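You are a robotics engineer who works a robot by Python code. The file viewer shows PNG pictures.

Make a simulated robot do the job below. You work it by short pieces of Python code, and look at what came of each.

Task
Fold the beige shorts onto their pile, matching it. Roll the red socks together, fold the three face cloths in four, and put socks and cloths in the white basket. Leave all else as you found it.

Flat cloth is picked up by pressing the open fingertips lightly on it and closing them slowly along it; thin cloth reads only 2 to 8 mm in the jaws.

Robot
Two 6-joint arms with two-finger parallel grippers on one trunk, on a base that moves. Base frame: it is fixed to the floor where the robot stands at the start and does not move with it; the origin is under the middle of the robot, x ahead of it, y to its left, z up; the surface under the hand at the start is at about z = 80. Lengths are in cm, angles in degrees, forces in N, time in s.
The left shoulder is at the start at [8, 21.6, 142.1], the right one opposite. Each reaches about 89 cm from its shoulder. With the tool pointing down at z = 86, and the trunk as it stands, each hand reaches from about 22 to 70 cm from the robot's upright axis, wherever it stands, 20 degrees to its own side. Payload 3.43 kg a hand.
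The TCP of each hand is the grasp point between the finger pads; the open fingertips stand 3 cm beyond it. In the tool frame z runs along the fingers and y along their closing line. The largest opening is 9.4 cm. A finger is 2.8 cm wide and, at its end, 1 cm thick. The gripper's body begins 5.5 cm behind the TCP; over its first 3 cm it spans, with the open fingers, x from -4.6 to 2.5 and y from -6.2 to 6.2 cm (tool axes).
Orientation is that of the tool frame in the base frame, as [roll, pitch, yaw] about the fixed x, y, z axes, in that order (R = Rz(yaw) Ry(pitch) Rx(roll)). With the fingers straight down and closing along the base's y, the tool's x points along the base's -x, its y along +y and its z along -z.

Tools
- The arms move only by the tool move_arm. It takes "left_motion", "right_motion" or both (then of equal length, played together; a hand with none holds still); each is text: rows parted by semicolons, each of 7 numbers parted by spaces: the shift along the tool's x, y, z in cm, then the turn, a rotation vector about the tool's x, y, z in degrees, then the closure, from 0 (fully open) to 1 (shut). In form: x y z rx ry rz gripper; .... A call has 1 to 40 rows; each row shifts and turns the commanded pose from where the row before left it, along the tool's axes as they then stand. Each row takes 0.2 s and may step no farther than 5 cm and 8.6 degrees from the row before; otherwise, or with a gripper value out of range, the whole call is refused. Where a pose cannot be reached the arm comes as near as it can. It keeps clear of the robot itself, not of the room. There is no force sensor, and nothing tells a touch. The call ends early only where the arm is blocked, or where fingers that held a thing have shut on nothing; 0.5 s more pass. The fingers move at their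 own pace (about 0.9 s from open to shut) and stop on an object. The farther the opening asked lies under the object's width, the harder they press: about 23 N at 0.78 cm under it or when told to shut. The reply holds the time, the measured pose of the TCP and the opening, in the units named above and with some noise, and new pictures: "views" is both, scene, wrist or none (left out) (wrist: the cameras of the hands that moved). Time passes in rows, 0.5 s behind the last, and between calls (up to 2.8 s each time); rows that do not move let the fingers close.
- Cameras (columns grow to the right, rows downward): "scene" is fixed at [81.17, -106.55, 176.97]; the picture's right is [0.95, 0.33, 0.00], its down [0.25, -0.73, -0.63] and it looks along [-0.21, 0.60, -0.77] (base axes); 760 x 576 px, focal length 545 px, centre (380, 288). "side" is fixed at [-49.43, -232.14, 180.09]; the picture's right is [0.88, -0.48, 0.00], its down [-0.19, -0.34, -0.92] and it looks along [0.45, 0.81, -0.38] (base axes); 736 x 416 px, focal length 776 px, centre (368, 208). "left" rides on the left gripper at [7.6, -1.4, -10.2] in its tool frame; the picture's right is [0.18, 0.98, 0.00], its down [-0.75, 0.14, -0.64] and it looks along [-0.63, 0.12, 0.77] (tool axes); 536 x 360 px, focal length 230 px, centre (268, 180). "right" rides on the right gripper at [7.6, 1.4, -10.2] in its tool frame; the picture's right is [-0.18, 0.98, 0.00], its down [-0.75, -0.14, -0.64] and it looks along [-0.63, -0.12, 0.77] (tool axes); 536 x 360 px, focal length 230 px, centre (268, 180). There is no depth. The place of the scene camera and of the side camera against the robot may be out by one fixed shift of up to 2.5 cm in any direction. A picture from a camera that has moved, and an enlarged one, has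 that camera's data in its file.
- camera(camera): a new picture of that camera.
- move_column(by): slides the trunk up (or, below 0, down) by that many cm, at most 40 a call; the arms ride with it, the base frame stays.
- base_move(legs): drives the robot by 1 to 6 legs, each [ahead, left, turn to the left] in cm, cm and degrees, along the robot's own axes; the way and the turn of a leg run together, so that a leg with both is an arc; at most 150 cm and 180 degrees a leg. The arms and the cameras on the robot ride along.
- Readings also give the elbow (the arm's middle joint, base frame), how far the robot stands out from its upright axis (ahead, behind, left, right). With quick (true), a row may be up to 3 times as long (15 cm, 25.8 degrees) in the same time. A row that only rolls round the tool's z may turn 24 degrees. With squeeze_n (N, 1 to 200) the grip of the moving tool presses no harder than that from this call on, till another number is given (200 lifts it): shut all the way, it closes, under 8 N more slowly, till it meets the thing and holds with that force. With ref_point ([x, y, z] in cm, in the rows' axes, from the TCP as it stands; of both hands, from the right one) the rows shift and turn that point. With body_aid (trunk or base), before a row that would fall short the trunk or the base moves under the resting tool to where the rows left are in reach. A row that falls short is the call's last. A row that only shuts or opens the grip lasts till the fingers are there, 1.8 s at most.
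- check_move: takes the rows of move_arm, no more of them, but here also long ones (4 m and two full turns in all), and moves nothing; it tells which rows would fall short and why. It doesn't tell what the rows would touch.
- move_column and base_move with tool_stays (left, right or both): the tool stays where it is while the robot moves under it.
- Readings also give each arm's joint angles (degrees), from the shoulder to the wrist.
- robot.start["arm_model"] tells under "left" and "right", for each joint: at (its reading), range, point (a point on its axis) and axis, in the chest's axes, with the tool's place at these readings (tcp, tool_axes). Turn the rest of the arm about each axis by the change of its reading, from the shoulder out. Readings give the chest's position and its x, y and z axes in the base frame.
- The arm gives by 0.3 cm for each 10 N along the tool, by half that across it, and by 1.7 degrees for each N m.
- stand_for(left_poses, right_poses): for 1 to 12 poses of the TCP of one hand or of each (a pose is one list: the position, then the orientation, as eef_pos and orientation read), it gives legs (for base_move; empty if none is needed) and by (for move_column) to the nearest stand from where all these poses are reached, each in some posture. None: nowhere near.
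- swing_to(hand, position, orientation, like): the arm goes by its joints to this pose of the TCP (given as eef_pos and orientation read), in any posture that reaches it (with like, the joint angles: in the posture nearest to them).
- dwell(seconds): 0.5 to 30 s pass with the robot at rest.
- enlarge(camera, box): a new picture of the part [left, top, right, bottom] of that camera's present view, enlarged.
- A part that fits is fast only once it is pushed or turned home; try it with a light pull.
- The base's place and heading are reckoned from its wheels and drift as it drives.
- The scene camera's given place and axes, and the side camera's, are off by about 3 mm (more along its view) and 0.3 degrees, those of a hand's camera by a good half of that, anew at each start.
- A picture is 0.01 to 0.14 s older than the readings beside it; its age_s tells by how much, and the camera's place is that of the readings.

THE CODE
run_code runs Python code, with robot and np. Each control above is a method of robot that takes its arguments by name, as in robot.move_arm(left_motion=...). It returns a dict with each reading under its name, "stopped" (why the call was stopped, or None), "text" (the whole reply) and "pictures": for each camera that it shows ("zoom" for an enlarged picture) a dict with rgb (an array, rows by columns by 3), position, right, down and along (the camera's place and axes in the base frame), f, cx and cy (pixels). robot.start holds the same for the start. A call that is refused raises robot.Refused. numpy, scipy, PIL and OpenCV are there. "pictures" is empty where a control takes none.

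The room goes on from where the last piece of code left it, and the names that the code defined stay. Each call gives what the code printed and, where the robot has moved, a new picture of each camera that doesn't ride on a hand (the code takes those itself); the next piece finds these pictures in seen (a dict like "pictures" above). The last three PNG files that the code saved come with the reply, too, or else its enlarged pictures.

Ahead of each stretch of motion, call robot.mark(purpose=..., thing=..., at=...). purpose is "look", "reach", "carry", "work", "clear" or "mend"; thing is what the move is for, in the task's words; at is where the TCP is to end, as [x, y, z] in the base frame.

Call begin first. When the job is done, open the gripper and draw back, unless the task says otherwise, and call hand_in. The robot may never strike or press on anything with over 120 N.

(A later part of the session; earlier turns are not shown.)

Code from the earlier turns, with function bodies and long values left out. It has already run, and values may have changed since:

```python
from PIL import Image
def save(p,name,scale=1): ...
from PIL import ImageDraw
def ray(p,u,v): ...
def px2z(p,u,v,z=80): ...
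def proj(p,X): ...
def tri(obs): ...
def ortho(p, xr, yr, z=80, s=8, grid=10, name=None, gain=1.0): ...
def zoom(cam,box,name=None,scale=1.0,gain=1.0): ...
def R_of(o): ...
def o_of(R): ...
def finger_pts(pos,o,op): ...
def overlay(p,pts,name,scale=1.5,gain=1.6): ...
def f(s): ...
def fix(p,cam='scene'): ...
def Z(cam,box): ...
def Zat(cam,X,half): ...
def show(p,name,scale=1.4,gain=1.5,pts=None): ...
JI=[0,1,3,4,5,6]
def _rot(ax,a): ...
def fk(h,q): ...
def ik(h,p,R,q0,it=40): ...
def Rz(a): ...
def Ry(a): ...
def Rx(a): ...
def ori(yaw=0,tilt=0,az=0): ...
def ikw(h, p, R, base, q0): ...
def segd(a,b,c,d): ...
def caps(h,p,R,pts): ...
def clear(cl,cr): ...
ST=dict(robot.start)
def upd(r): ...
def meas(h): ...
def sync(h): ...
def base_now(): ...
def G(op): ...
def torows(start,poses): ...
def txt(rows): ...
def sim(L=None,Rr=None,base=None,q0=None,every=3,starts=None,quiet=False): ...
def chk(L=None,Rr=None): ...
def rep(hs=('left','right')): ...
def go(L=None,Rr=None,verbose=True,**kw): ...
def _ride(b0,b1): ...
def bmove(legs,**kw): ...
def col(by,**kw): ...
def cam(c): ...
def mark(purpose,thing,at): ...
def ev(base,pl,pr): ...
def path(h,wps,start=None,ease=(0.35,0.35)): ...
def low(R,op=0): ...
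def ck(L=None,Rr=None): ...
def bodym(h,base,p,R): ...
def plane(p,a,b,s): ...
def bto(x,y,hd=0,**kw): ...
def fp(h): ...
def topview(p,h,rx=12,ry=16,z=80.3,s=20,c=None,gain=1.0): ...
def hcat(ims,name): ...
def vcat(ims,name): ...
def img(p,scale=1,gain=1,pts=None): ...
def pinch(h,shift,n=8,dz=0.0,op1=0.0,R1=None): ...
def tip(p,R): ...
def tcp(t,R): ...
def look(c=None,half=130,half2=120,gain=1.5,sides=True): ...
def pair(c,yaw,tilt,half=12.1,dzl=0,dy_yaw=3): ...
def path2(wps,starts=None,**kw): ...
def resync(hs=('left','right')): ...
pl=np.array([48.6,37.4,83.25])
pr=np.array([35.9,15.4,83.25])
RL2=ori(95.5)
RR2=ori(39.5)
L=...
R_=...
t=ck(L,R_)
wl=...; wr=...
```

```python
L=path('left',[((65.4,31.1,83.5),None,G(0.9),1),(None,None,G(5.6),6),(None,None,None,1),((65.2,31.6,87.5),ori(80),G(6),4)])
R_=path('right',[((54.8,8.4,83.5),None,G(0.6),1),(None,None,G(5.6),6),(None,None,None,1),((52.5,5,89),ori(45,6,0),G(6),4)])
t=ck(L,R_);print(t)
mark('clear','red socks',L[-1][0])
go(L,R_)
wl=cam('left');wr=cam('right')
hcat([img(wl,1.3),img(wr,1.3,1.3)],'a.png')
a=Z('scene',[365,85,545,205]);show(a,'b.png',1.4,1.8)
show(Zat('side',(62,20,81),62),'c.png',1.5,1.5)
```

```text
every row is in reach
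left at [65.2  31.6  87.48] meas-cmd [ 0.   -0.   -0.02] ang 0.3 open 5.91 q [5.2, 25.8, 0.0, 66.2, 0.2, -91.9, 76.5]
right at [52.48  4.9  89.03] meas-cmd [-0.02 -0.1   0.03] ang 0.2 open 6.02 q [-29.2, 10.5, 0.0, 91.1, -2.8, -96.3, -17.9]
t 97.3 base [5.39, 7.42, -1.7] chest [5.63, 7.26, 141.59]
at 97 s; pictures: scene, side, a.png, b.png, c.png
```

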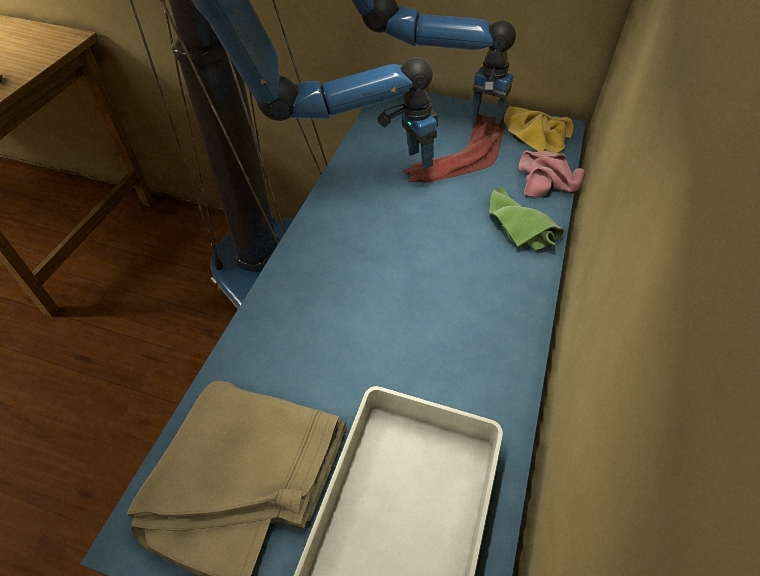

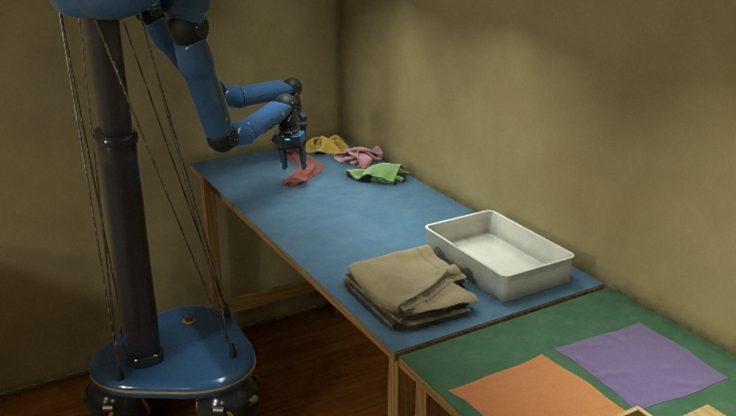

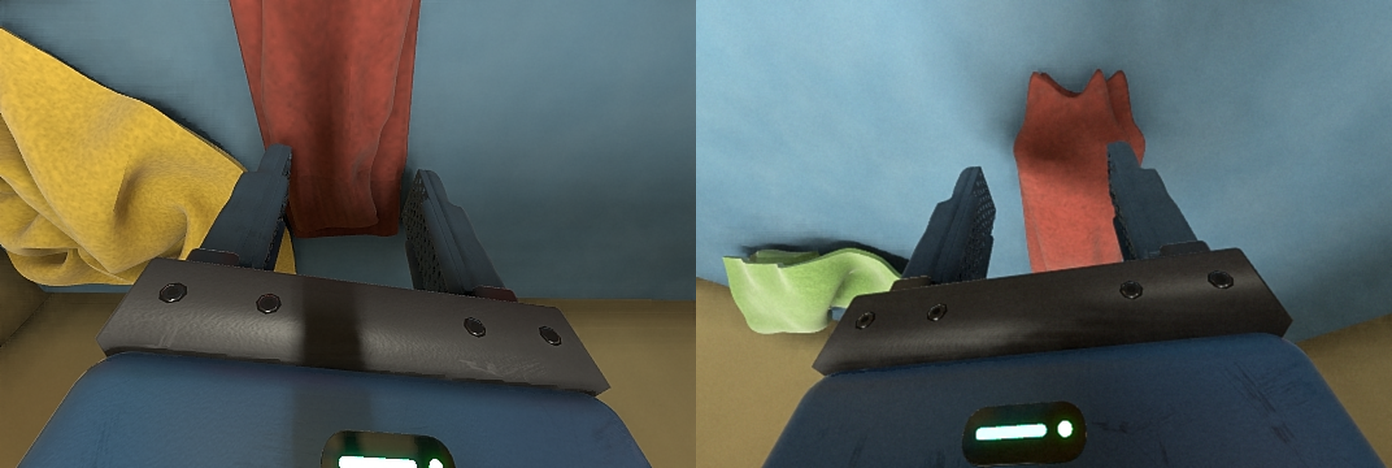

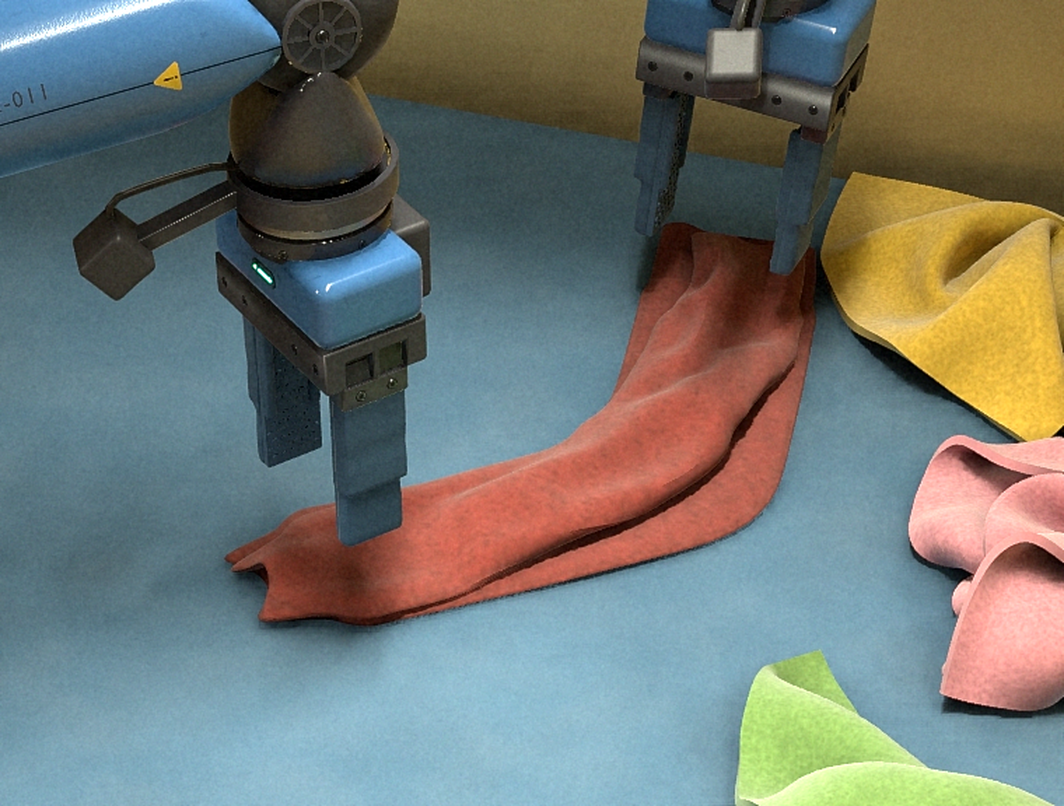

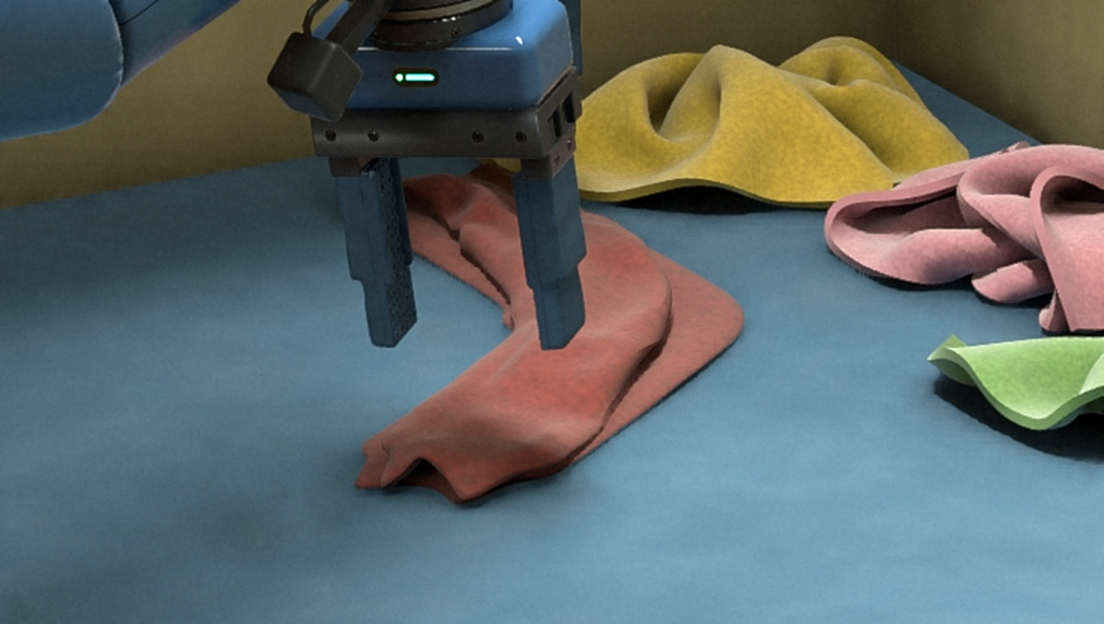

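```python
Rc=Rz(5.5)@Rx(-5)@ori(0)
L=path('left',[(tcp((65.1,35,84.2),ori(35)),ori(35),G(6.2),6),(tcp((64.9,36.6,82.6),Rc),Rc,G(6.2),4)])
sim(L,None,every=4);t=ck(L,None);print(t)
mark('reach','red socks',L[-1][0])
go(L,None)
wl=cam('left')
hcat([img(wl,1.3),topview(wl,'left',z=80.5)],'a.png')
```

```text
0 |l p[65, 32, 87] q[5, 26, 66, 0, -92, 69] ez111 dq8 clr15
 4 |l p[65, 34, 87] q[8, 26, 65, 0, -91, 36] ez111 dq8 clr17
 8 |l p[65, 37, 86] q[12, 27, 62, 4, -88, 2] ez111 dq8 clr19
 9 |l p[65, 37, 86] q[13, 27, 60, 5, -88, -6] ez111 dq8 clr20
left rows 10 max step 0.8 cm 7.5 deg; worst ik 0.01, min clearance 15.2
every row is in reach
left at [64.92 36.78 85.64] meas-cmd [ 0.05 -0.08  0.05] ang 0.1 open 6.22 q [12.9, 27.2, 0.0, 60.5, 5.1, -88.2, -5.9]
t 100.2 base [5.39, 7.42, -1.7] chest [5.66, 7.27, 141.59]
at 100 s; pictures: scene, side, a.png
```

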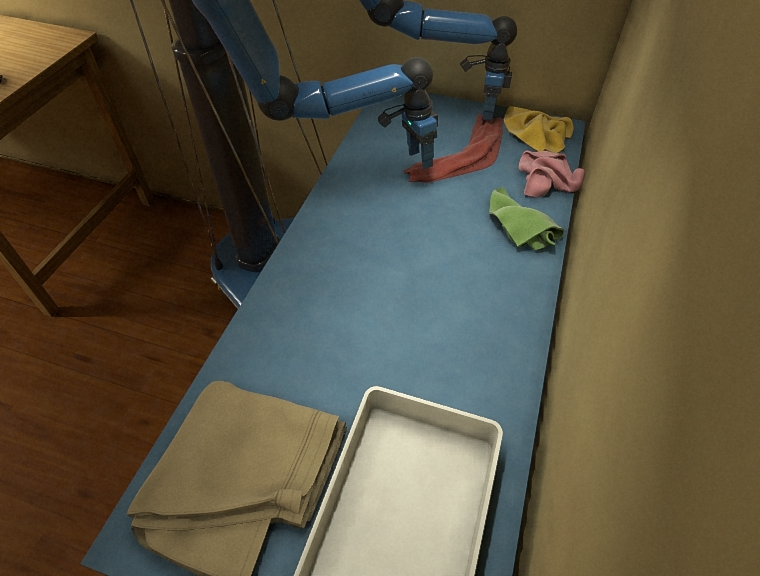

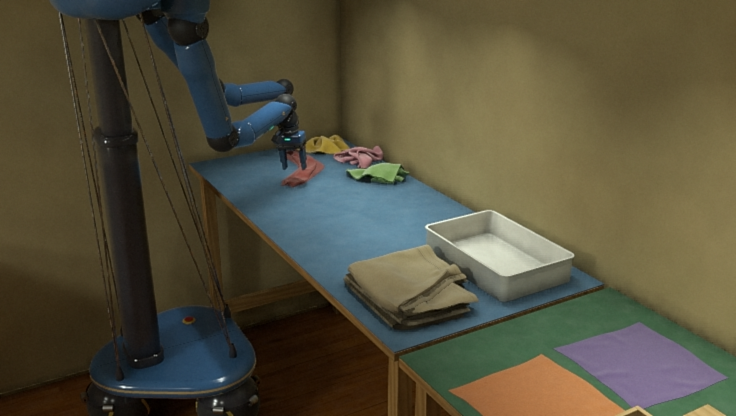

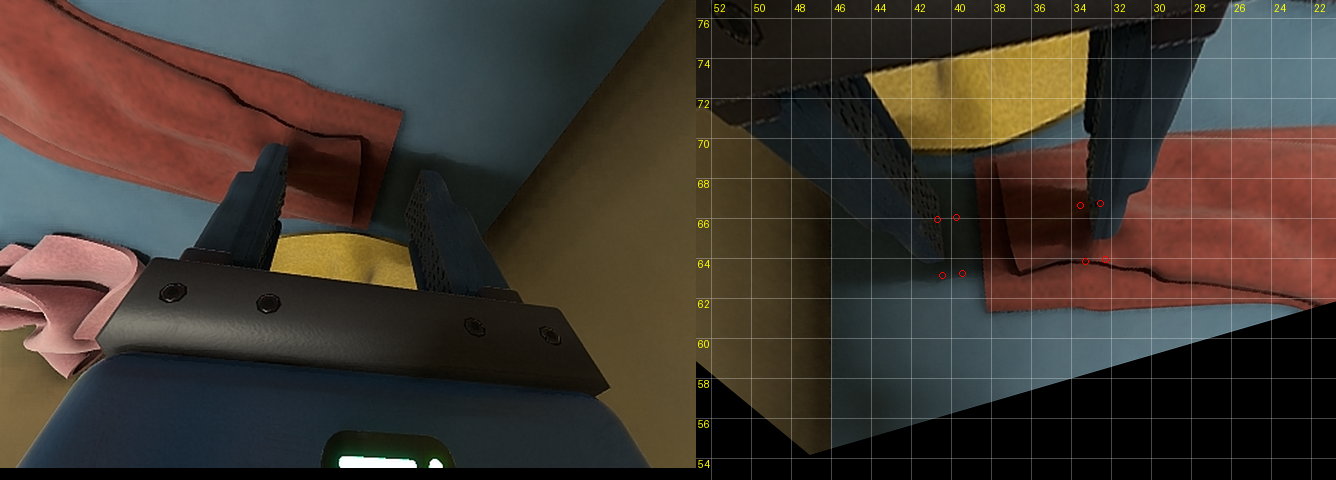

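```python
pl=tcp((65.7,35.9,80.25),Rc)
go(path('left',[(pl,None,None,4)]),None)
Rc2=Rz(5.5)@Rx(-9)@ori(0)
p1=tcp((65.95,33.4,80.36),Rc2)
go(pinch('left',p1-pl,n=9,R1=Rc2),None)
wl=cam('left');show(Z('left',[130,20,400,200]),'a.png',2,1.5)
show(Zat('side',(65,33,81),62),'c.png',1.5,1.5)
show(Zat('scene',(65,33,81),63),'b.png',1.4,1.8)
```

```text
left at [65.67 36.03 83.33] meas-cmd [-0.   -0.13  0.09] ang 0.2 open 6.2 q [12.0, 29.8, 0.0, 51.9, 5.1, -82.2, -5.4]
t 101.6 base [5.39, 7.42, -1.7] chest [5.6, 7.25, 141.6]
left at [65.9  33.8  83.45] meas-cmd [-0.01 -0.07  0.13] ang 0.5 open 0.76 q [10.9, 29.4, 0.0, 52.6, 8.8, -82.4, -5.3]
t 104.1 base [5.39, 7.42, -1.7] chest [5.61, 7.26, 141.59]
at 104 s; pictures: scene, side, a.png, c.png, b.png
```

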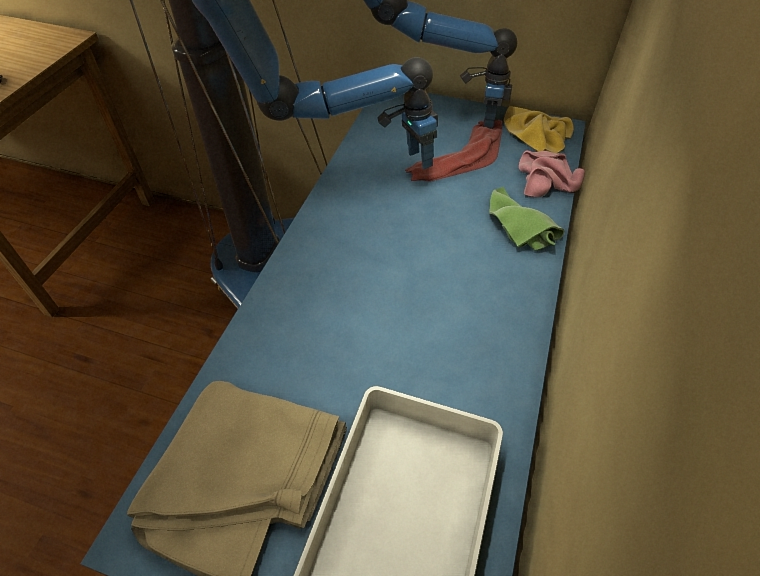

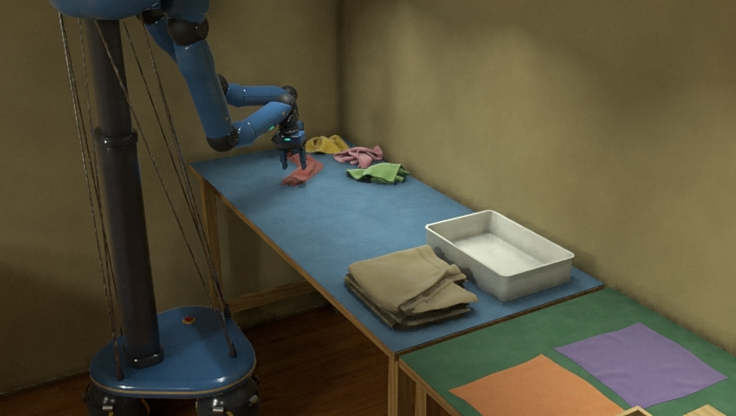

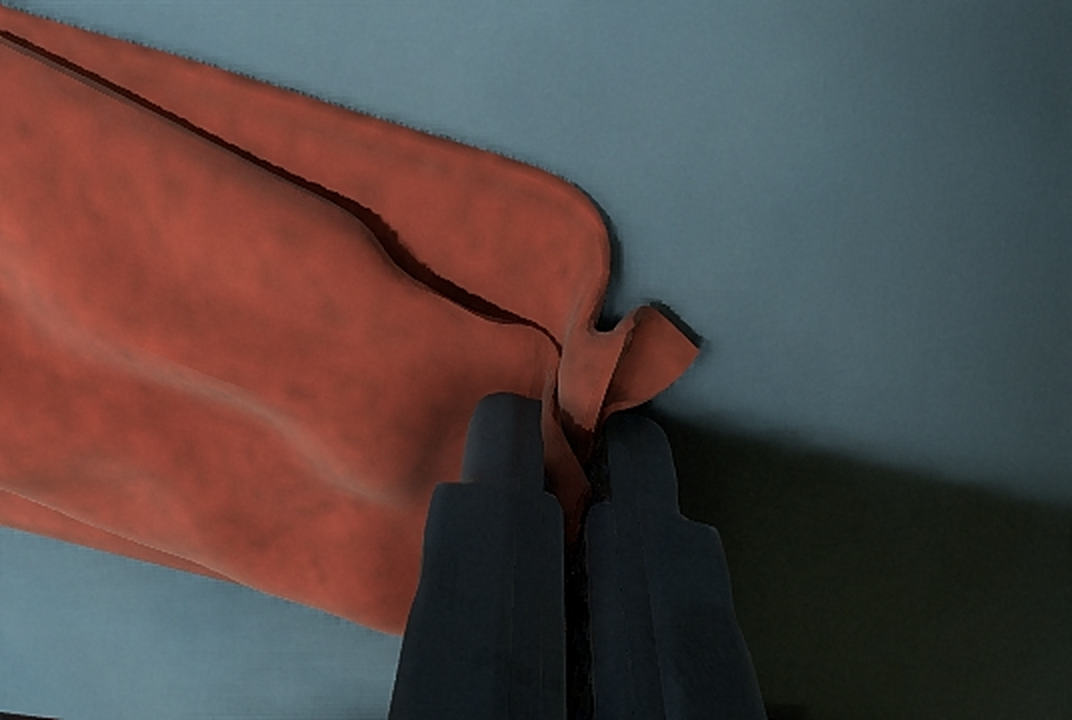

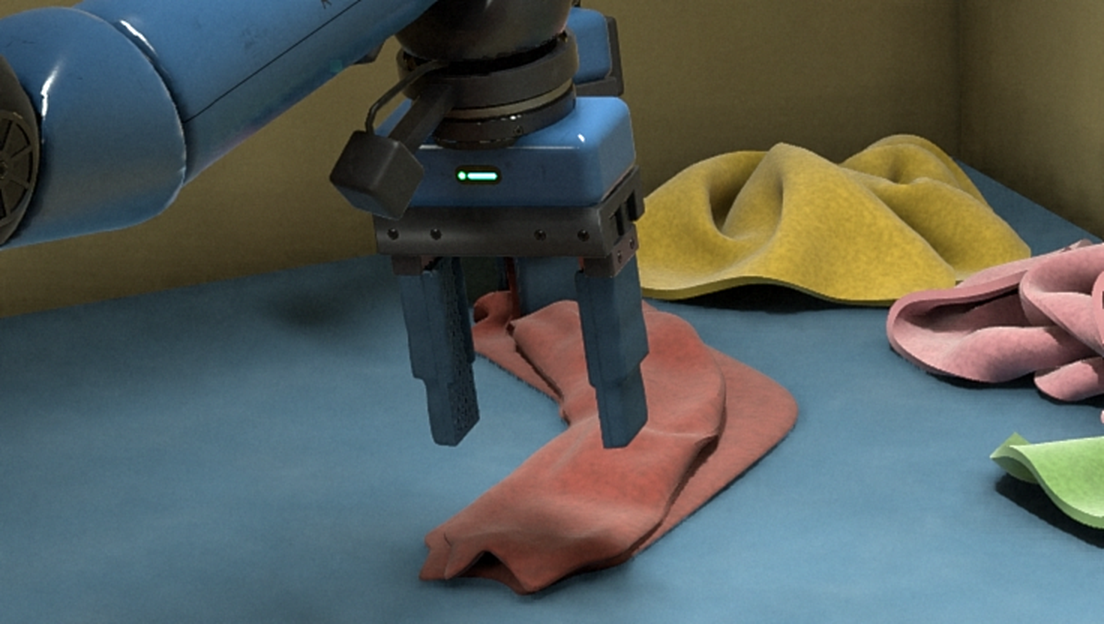

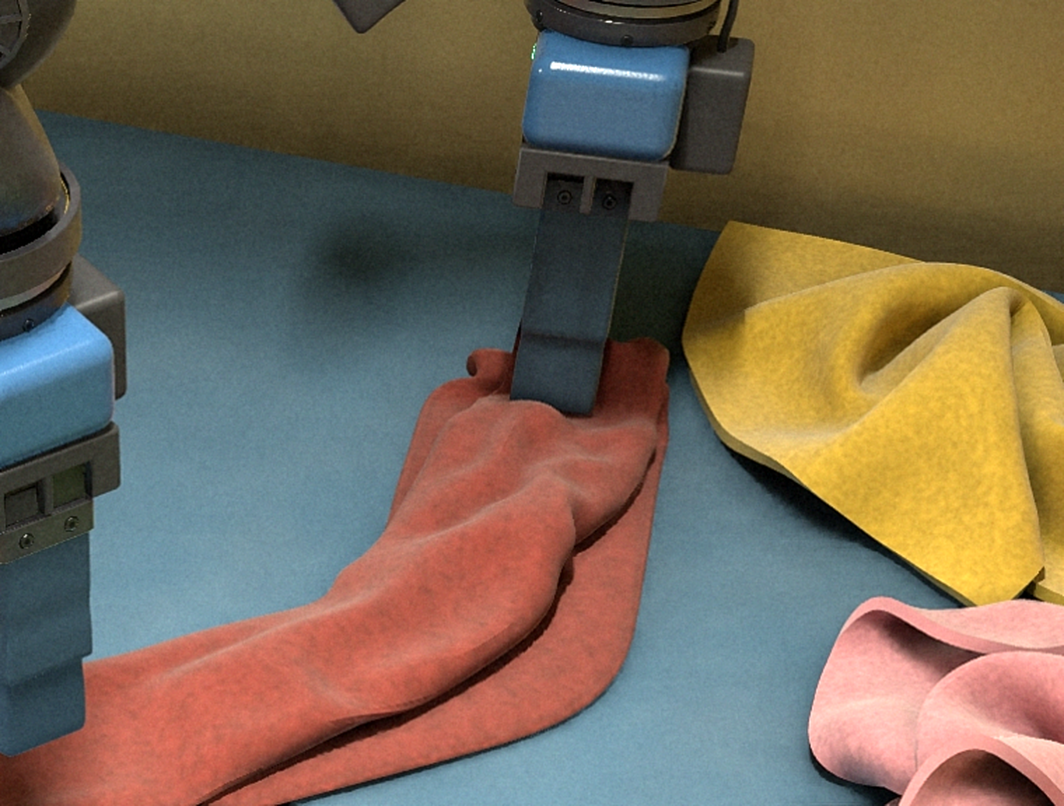

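```python
def axo(down,az=0,roll=0):
    """tool pointing to azimuth az, 'down' degrees under the horizontal; roll 0 = camera underneath"""
    return Rz(az)@ori(0,90-down,0)@Rz(roll)
b=base_now();qr=ST['right_joint angles'];ql=ST['left_joint angles']
for y in(8,0,-8,-15,-22):
  for (x,z,dn) in[(52,89,41),(58,98,35),(56,84,25)]:
    q,e,pts=ikw('right',(x,y,z),axo(dn),b,qr);print('R',y,x,z,dn,np.round(q[JI]).astype(int),round(e,1),end=' | ')
  print()
for y in(5,0,-8):
  for lean in(40,50,60):
    R=Rx(-lean)@ori(0,15,0);q,e,pts=ikw('left',tcp((62,y,124),R),R,b,ql);print('L',y,lean,np.round(q[JI]).astype(int),round(e,1),pts[5].round(0))
```

```text
R 8 52 89 41 [-45  -5  96 -38 -58  54] 0.0 | R 8 58 98 35 [-40   1 103 -36 -61  43] 0.0 | R 8 56 84 25 [-44   0  73 -71 -40  87] 0.0 | 
R 0 52 89 41 [-33 -12 104 -31 -51  42] 0.0 | R 0 58 98 35 [-29  -6 110 -27 -56  32] 0.0 | R 0 56 84 25 [-32  -7  81 -68 -30  79] 0.0 | 
R -8 52 89 41 [-17 -17 108 -17 -44  23] 0.0 | R -8 58 98 35 [-15 -10 115 -14 -51  16] 0.0 | R -8 56 84 25 [-17 -12  85 -57 -16  62] 0.0 | 
R -15 52 89 41 [ -1 -19 109   1 -41  -2] 0.0 | R -15 58 98 35 [ -1 -11 116   1 -50  -1] 0.0 | R -15 56 84 25 [ -1 -13  86   7  -8  -7] 0.0 | 
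R -22 52 89 41 [ 16 -17 107  19 -44 -26] 0.0 | R -22 58 98 35 [ 13 -10 114  15 -52 -18] 0.0 | R -22 56 84 25 [ 15 -12  85  60 -18 -66] 0.0 | 
L 5 40 [ -10   37  116   39 -115   47] 2.7 [ 56.  20. 141.]
L 5 50 [  -7   33  116   48 -110   49] 0.0 [ 56.  22. 139.]
L 5 60 [  -4   28  116   56 -102   49] 0.0 [ 56.  25. 135.]
L 0 40 [ -17   38  113   34 -115   49] 0.4 [ 56.  15. 141.]
L 0 50 [ -13   34  114   43 -107   51] 0.0 [ 56.  17. 139.]
L 0 60 [-10  29 115  50 -98  50] 0.0 [ 56.  20. 135.]
L -8 40 [ -26   41  106   27 -110   51] 0.0 [ 56.   7. 141.]
L -8 50 [ -23   37  108   35 -101   53] 0.0 [ 56.   9. 139.]
L -8 60 [-20  32 110  43 -92  53] 0.0 [ 56.  12. 135.]
at 104 s; pictures: none, as the robot has not moved
```

```python
Rh=Rx(-50)@ori(0,15,0)
L=path('left',[((64,27,94),Rz(4)@Rx(-16)@ori(0,5,0),None,6),((62.5,12,110),Rz(2)@Rx(-34)@ori(0,11,0),None,8),(tcp((62,-7,124),Rh),Rh,None,9)])
R_=path('right',[((46,-4,93),axo(70,0,-92),G(7),8),((42,-7,97),axo(52,0,-140),G(8),8),((41.5,-7,98),axo(41,0,-178),G(8),7)])
sim(L,R_,every=4);t=ck(L,R_);print(t)
if 'every row' in t:
    mark('carry','red socks',L[-1][0])
    go(L,R_)
    a,b=look((57,-7,105),130,130,1.7);show(cam('right'),'c.png',2,1.5)
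```

```text
0 |l p[66, 33, 84] q[11, 28, 56, 10, -84, -5] ez111 dq3 |r p[52, 4, 89] q[-29, 9, 93, -4, -96, -24] ez106 dq6 clr19
 4 |l p[64, 28, 92] q[8, 21, 80, 15, -97, 1] ez109 dq6 |r p[49, -1, 91] q[-27, -2, 110, -7, -94, -51] ez105 dq7 clr21
 8 |l p[63, 22, 100] q[3, 20, 95, 23, -105, 12] ez109 dq3 |r p[45, -5, 94] q[-24, -13, 122, -9, -89, -77] ez105 dq5 clr23
12 |l p[63, 14, 108] q[-4, 22, 105, 31, -108, 25] ez109 dq3 |r p[43, -6, 96] q[-26, -22, 131, -14, -81, -99] ez107 dq5 clr21
16 |l p[62, 6, 116] q[-12, 27, 109, 35, -108, 39] ez111 dq4 |r p[42, -7, 97] q[-28, -28, 134, -18, -70, -119] ez108 dq4 clr19
20 |l p[61, -3, 124] q[-20, 35, 109, 35, -105, 50] ez114 dq2 |r p[42, -7, 98] q[-31, -32, 134, -24, -63, -134] ez109 dq4 clr16
22 |l p[61, -5, 126] q[-22, 36, 109, 36, -102, 53] ez115 dq1 |r p[42, -7, 98] q[-32, -33, 134, -26, -58, -143] ez109 dq4 clr15
left rows 23 max step 3.1 cm 2.4 deg; right rows 23 max step 1.9 cm 6.4 deg; worst ik 0.00, min clearance 15.2
every row is in reach
left at [ 61.14  -4.91 125.88] meas-cmd [-0.08 -0.13  0.02] ang 0.3 open 0.7 q [-22.0, 36.2, 0.0, 109.3, 36.0, -102.1, 52.5]
right at [41.52 -7.07 98.06] meas-cmd [ 0.02 -0.07  0.06] ang 0.4 open 8.04 q [-31.4, -33.3, 0.0, 134.1, -25.8, -58.8, -143.6]
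t 109.3 base [5.39, 7.42, -1.7] chest [5.65, 7.27, 141.59]
at 111 s; pictures: scene, side, a.png, b.png, c.png
```

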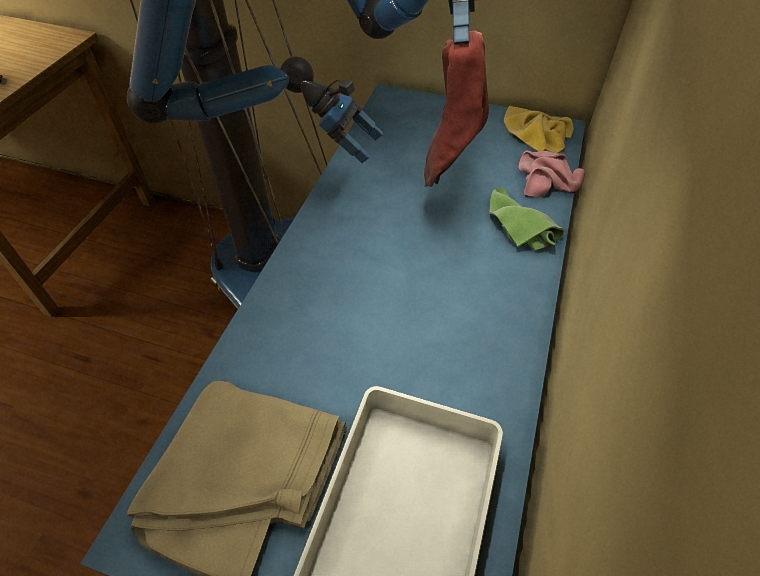

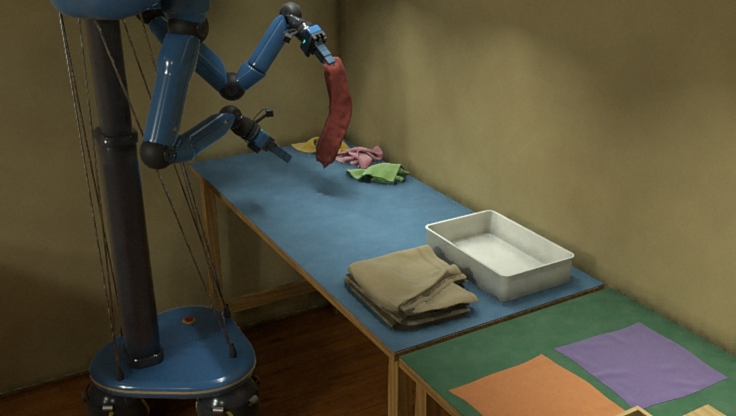

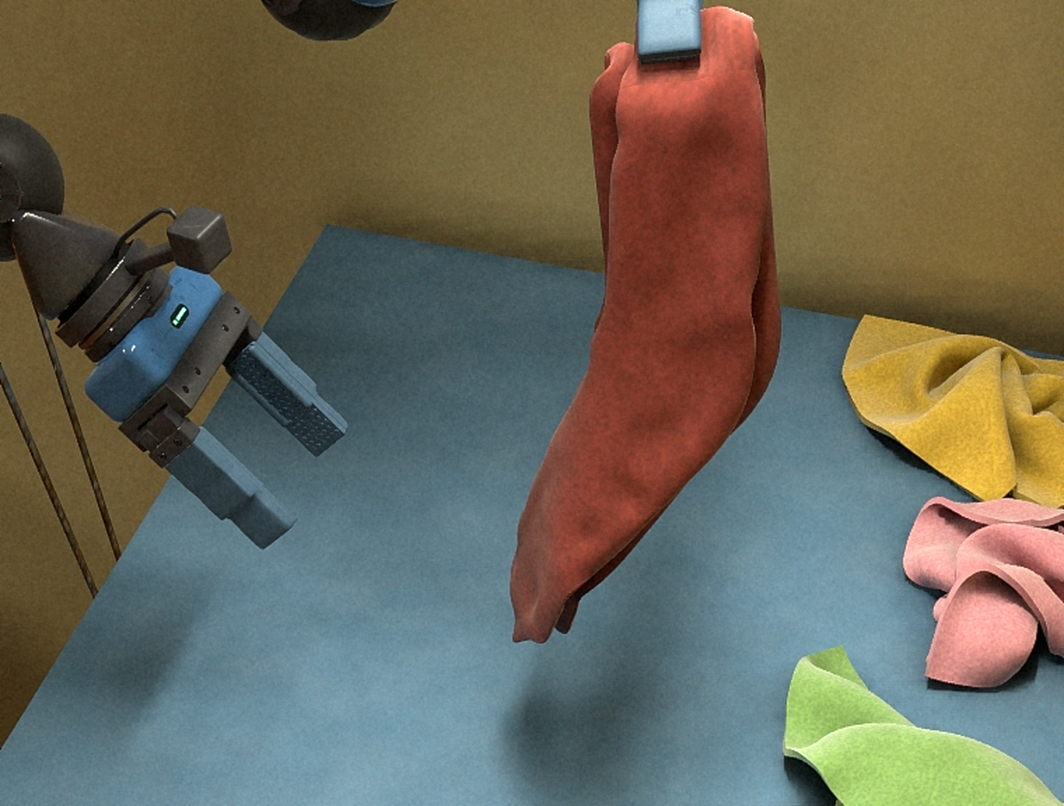

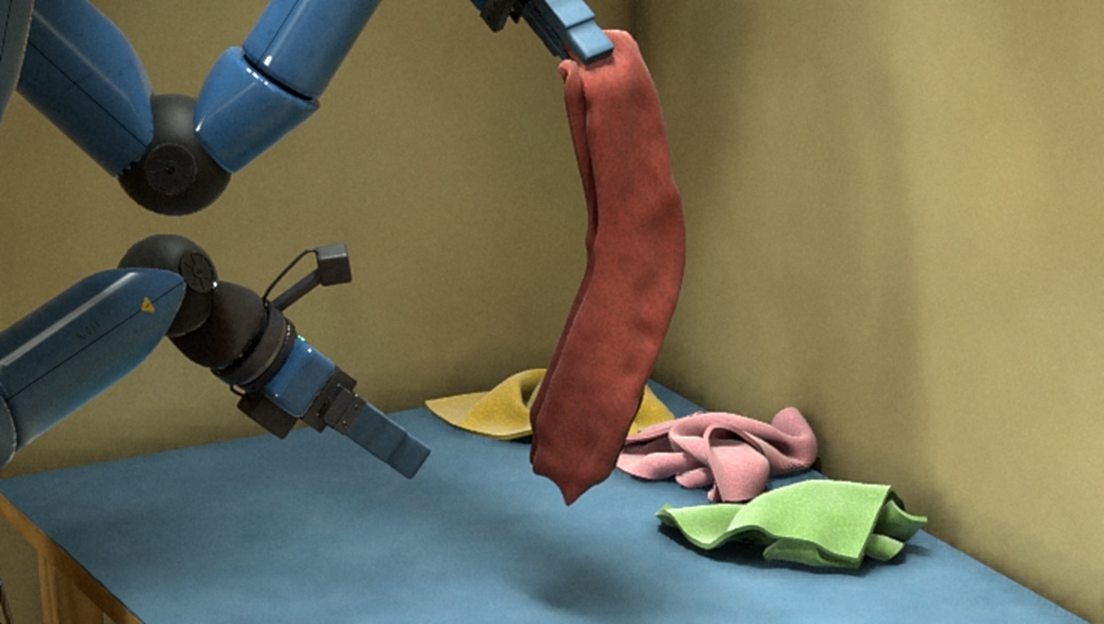

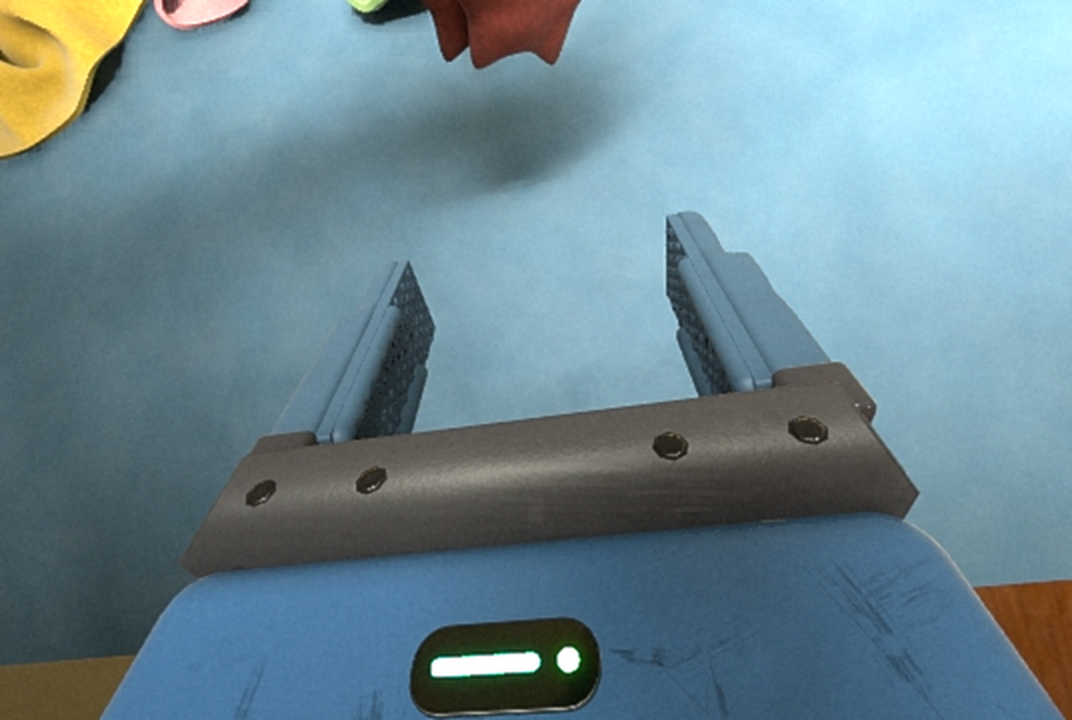

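```python
a=Zat('scene',(56,-7,92),63);b=Zat('side',(56,-7,92),62);w=Z('right',[170,0,350,120])
show(a,'a.png',1.4,2.2);show(b,'b.png',1.6,2.0);show(w,'c.png',2,1.8)
# offset of the robot's reckoned frame against the fixed cameras
a2=Zat('scene',meas('right')[0],63);b2=Zat('side',meas('right')[0],62)
hcat([img(a2,1,1.8,fp('right')),img(b2,1,1.5,fp('right'))],'c.png')
vcat([Image.open('c.png'),img(w,1.5,1.8)],'c.png')
```

```text
at 112 s; pictures: a.png, b.png, c.png
```

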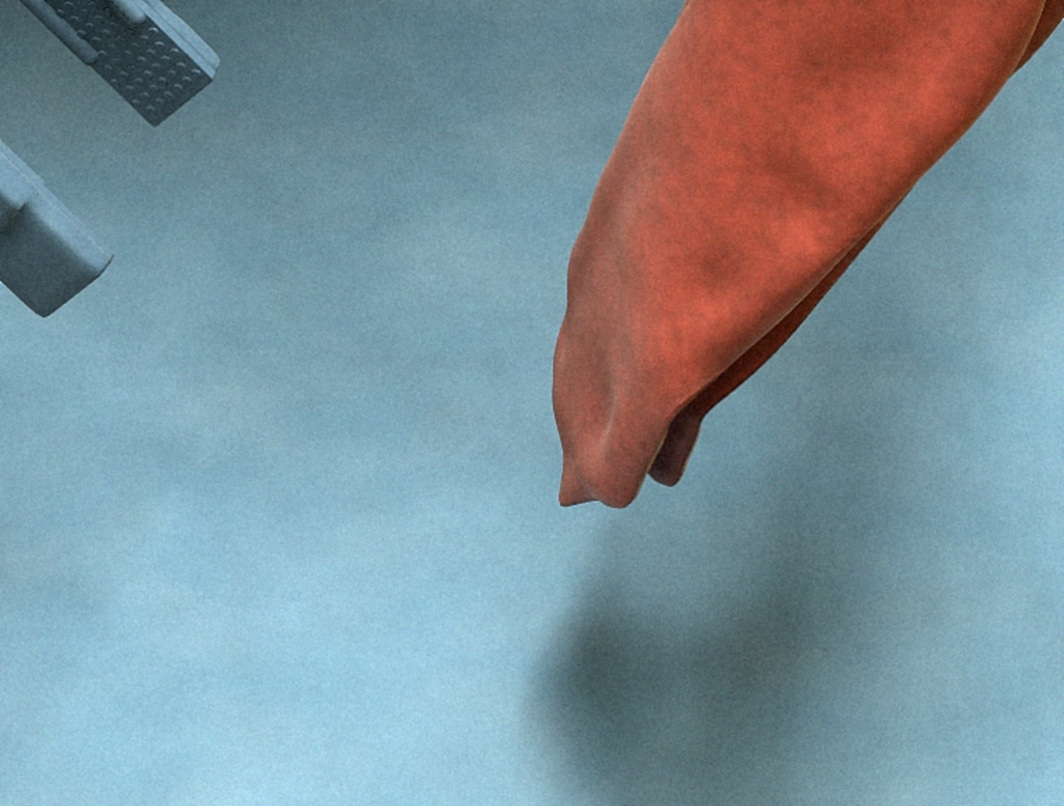

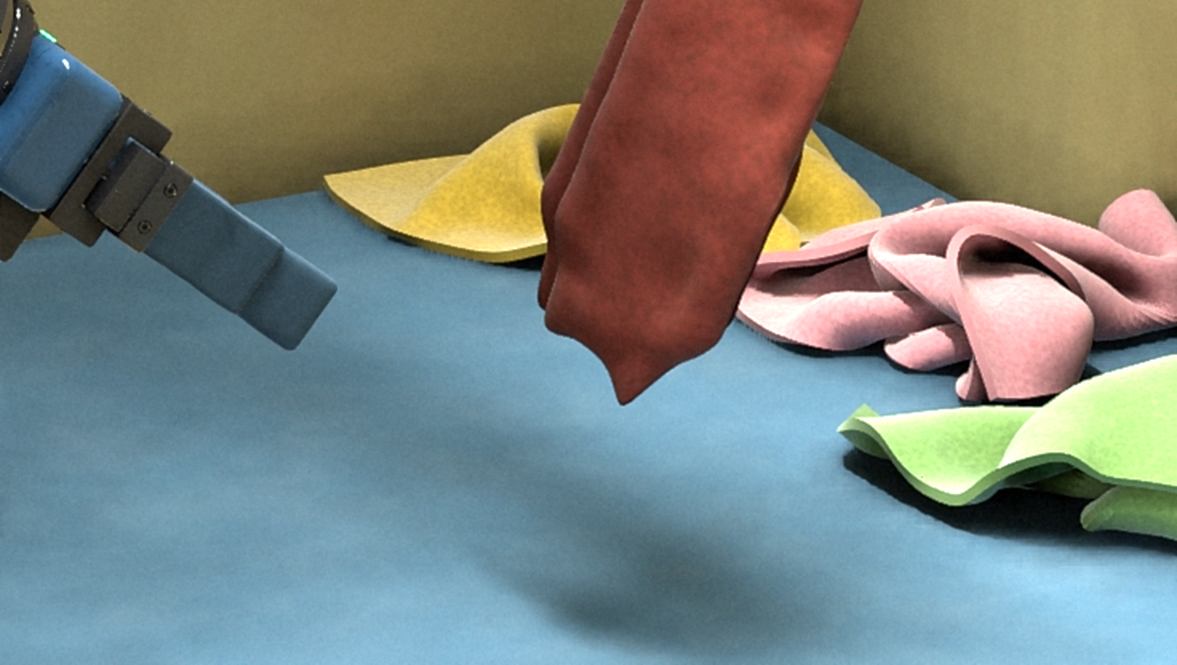

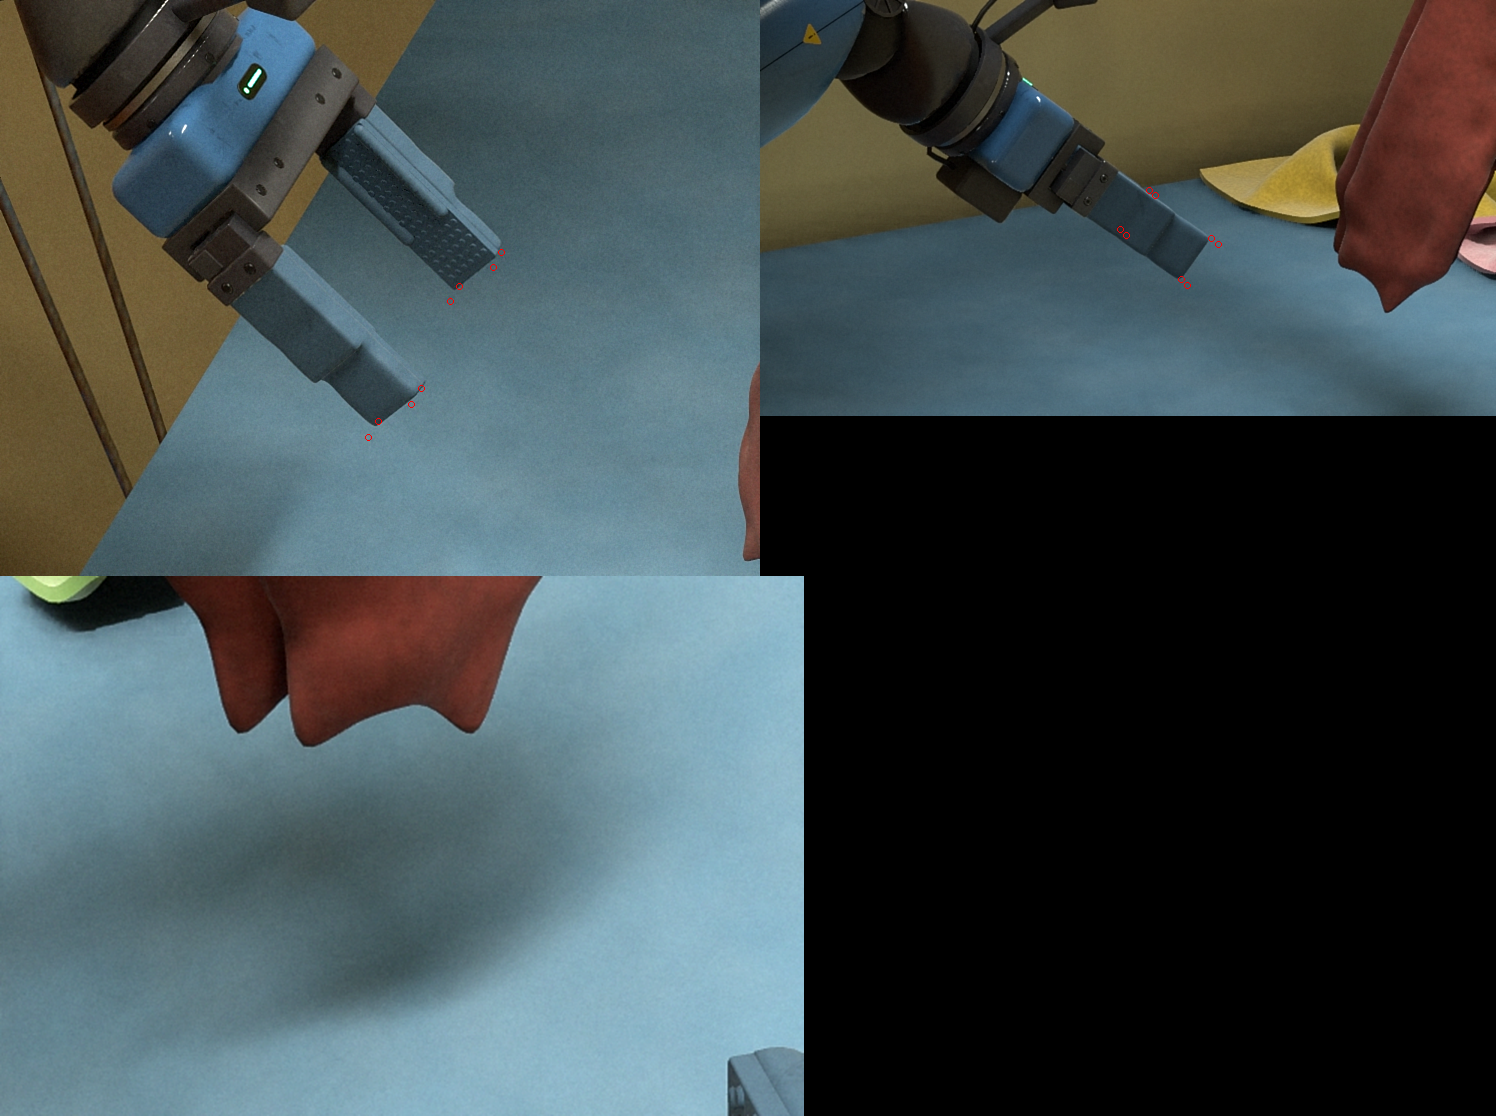

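```python
OFF=np.array([0.1,-0.55,0])   # reckoned minus fixed-camera frame
def sh(p): return dict(p,position=np.array(p['position'])+OFF)
A,B=sh(a),sh(b)
wp=lambda u,v:(w,u/1.5,(v-576)/1.5)
for nm,o in[('A instep horn',[(A,565/1.4,504/1.4),(B,551/1.6,331/1.6),wp(310,745)]),('A heel horn',[(A,620/1.4,506/1.4),(B,624/1.6,404/1.6),wp(470,732)]),
  ('B instep horn',[(B,543/1.6,309/1.6),wp(240,732)]),('B heel horn',[(A,670/1.4,486/1.4),(B,624/1.6,380/1.6)]),
  ('A heel shoulder',[(A,675/1.4,408/1.4),(B,715/1.6,345/1.6)]),('A instep shoulder',[(A,555/1.4,370/1.4),(B,556/1.6,215/1.6)]),
  ('A heel edge up',[(A,920/1.4,175/1.4),(B,815/1.6,120/1.6)])]:
    X,res=tri(o);print(nm,X.round(1),np.round(res,2))
```

```text
A instep horn [56.5 -5.7 90.1] [2.32 1.81 0.75]
A heel horn [57.8 -8.  89.2] [0.95 0.72 0.74]
B instep horn [55.9 -4.  92.2] [0.12 0.12]
B heel horn [59.2 -4.5 88.4] [0.66 0.66]
A heel shoulder [60.3 -7.5 91.8] [0.98 0.98]
A instep shoulder [55.9 -7.6 95.4] [1.66 1.66]
A heel edge up [65.8 -4.6 98.8] [1.14 1.14]
at 112 s; pictures: none, as the robot has not moved
```

```python
a=sh(Zat('scene',(56,-7,92),63));b=sh(Zat('side',(56,-7,92),62));w=Z('right',[170,0,350,120])
def epi(pdst,psrc,uv,scale,I,colr,rng=(5,260)):
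    o,d=ray(psrc,*uv);P=o+d*np.linspace(*rng,400)[:,None]
    ok=((P-pdst['position'])@pdst['along'])>3
    ImageDraw.Draw(I).line([tuple(x) for x in proj(pdst,P[ok])*scale],fill=colr)
Ia=img(a,1.4,2.2);Iw=img(w,2,1.8)
for uv,c in[((551/1.6,331/1.6),'yellow'),((624/1.6,404/1.6),'cyan'),((543/1.6,309/1.6),'lime')]:
    epi(a,b,uv,1.4,Ia,c,(240,290));epi(w,b,uv,2,Iw,c,(240,290))
Ia.save('a.png');Iw.save('c.png');show(b,'b.png',1.6,2)
```

```text
at 112 s; pictures: a.png, c.png, b.png
```

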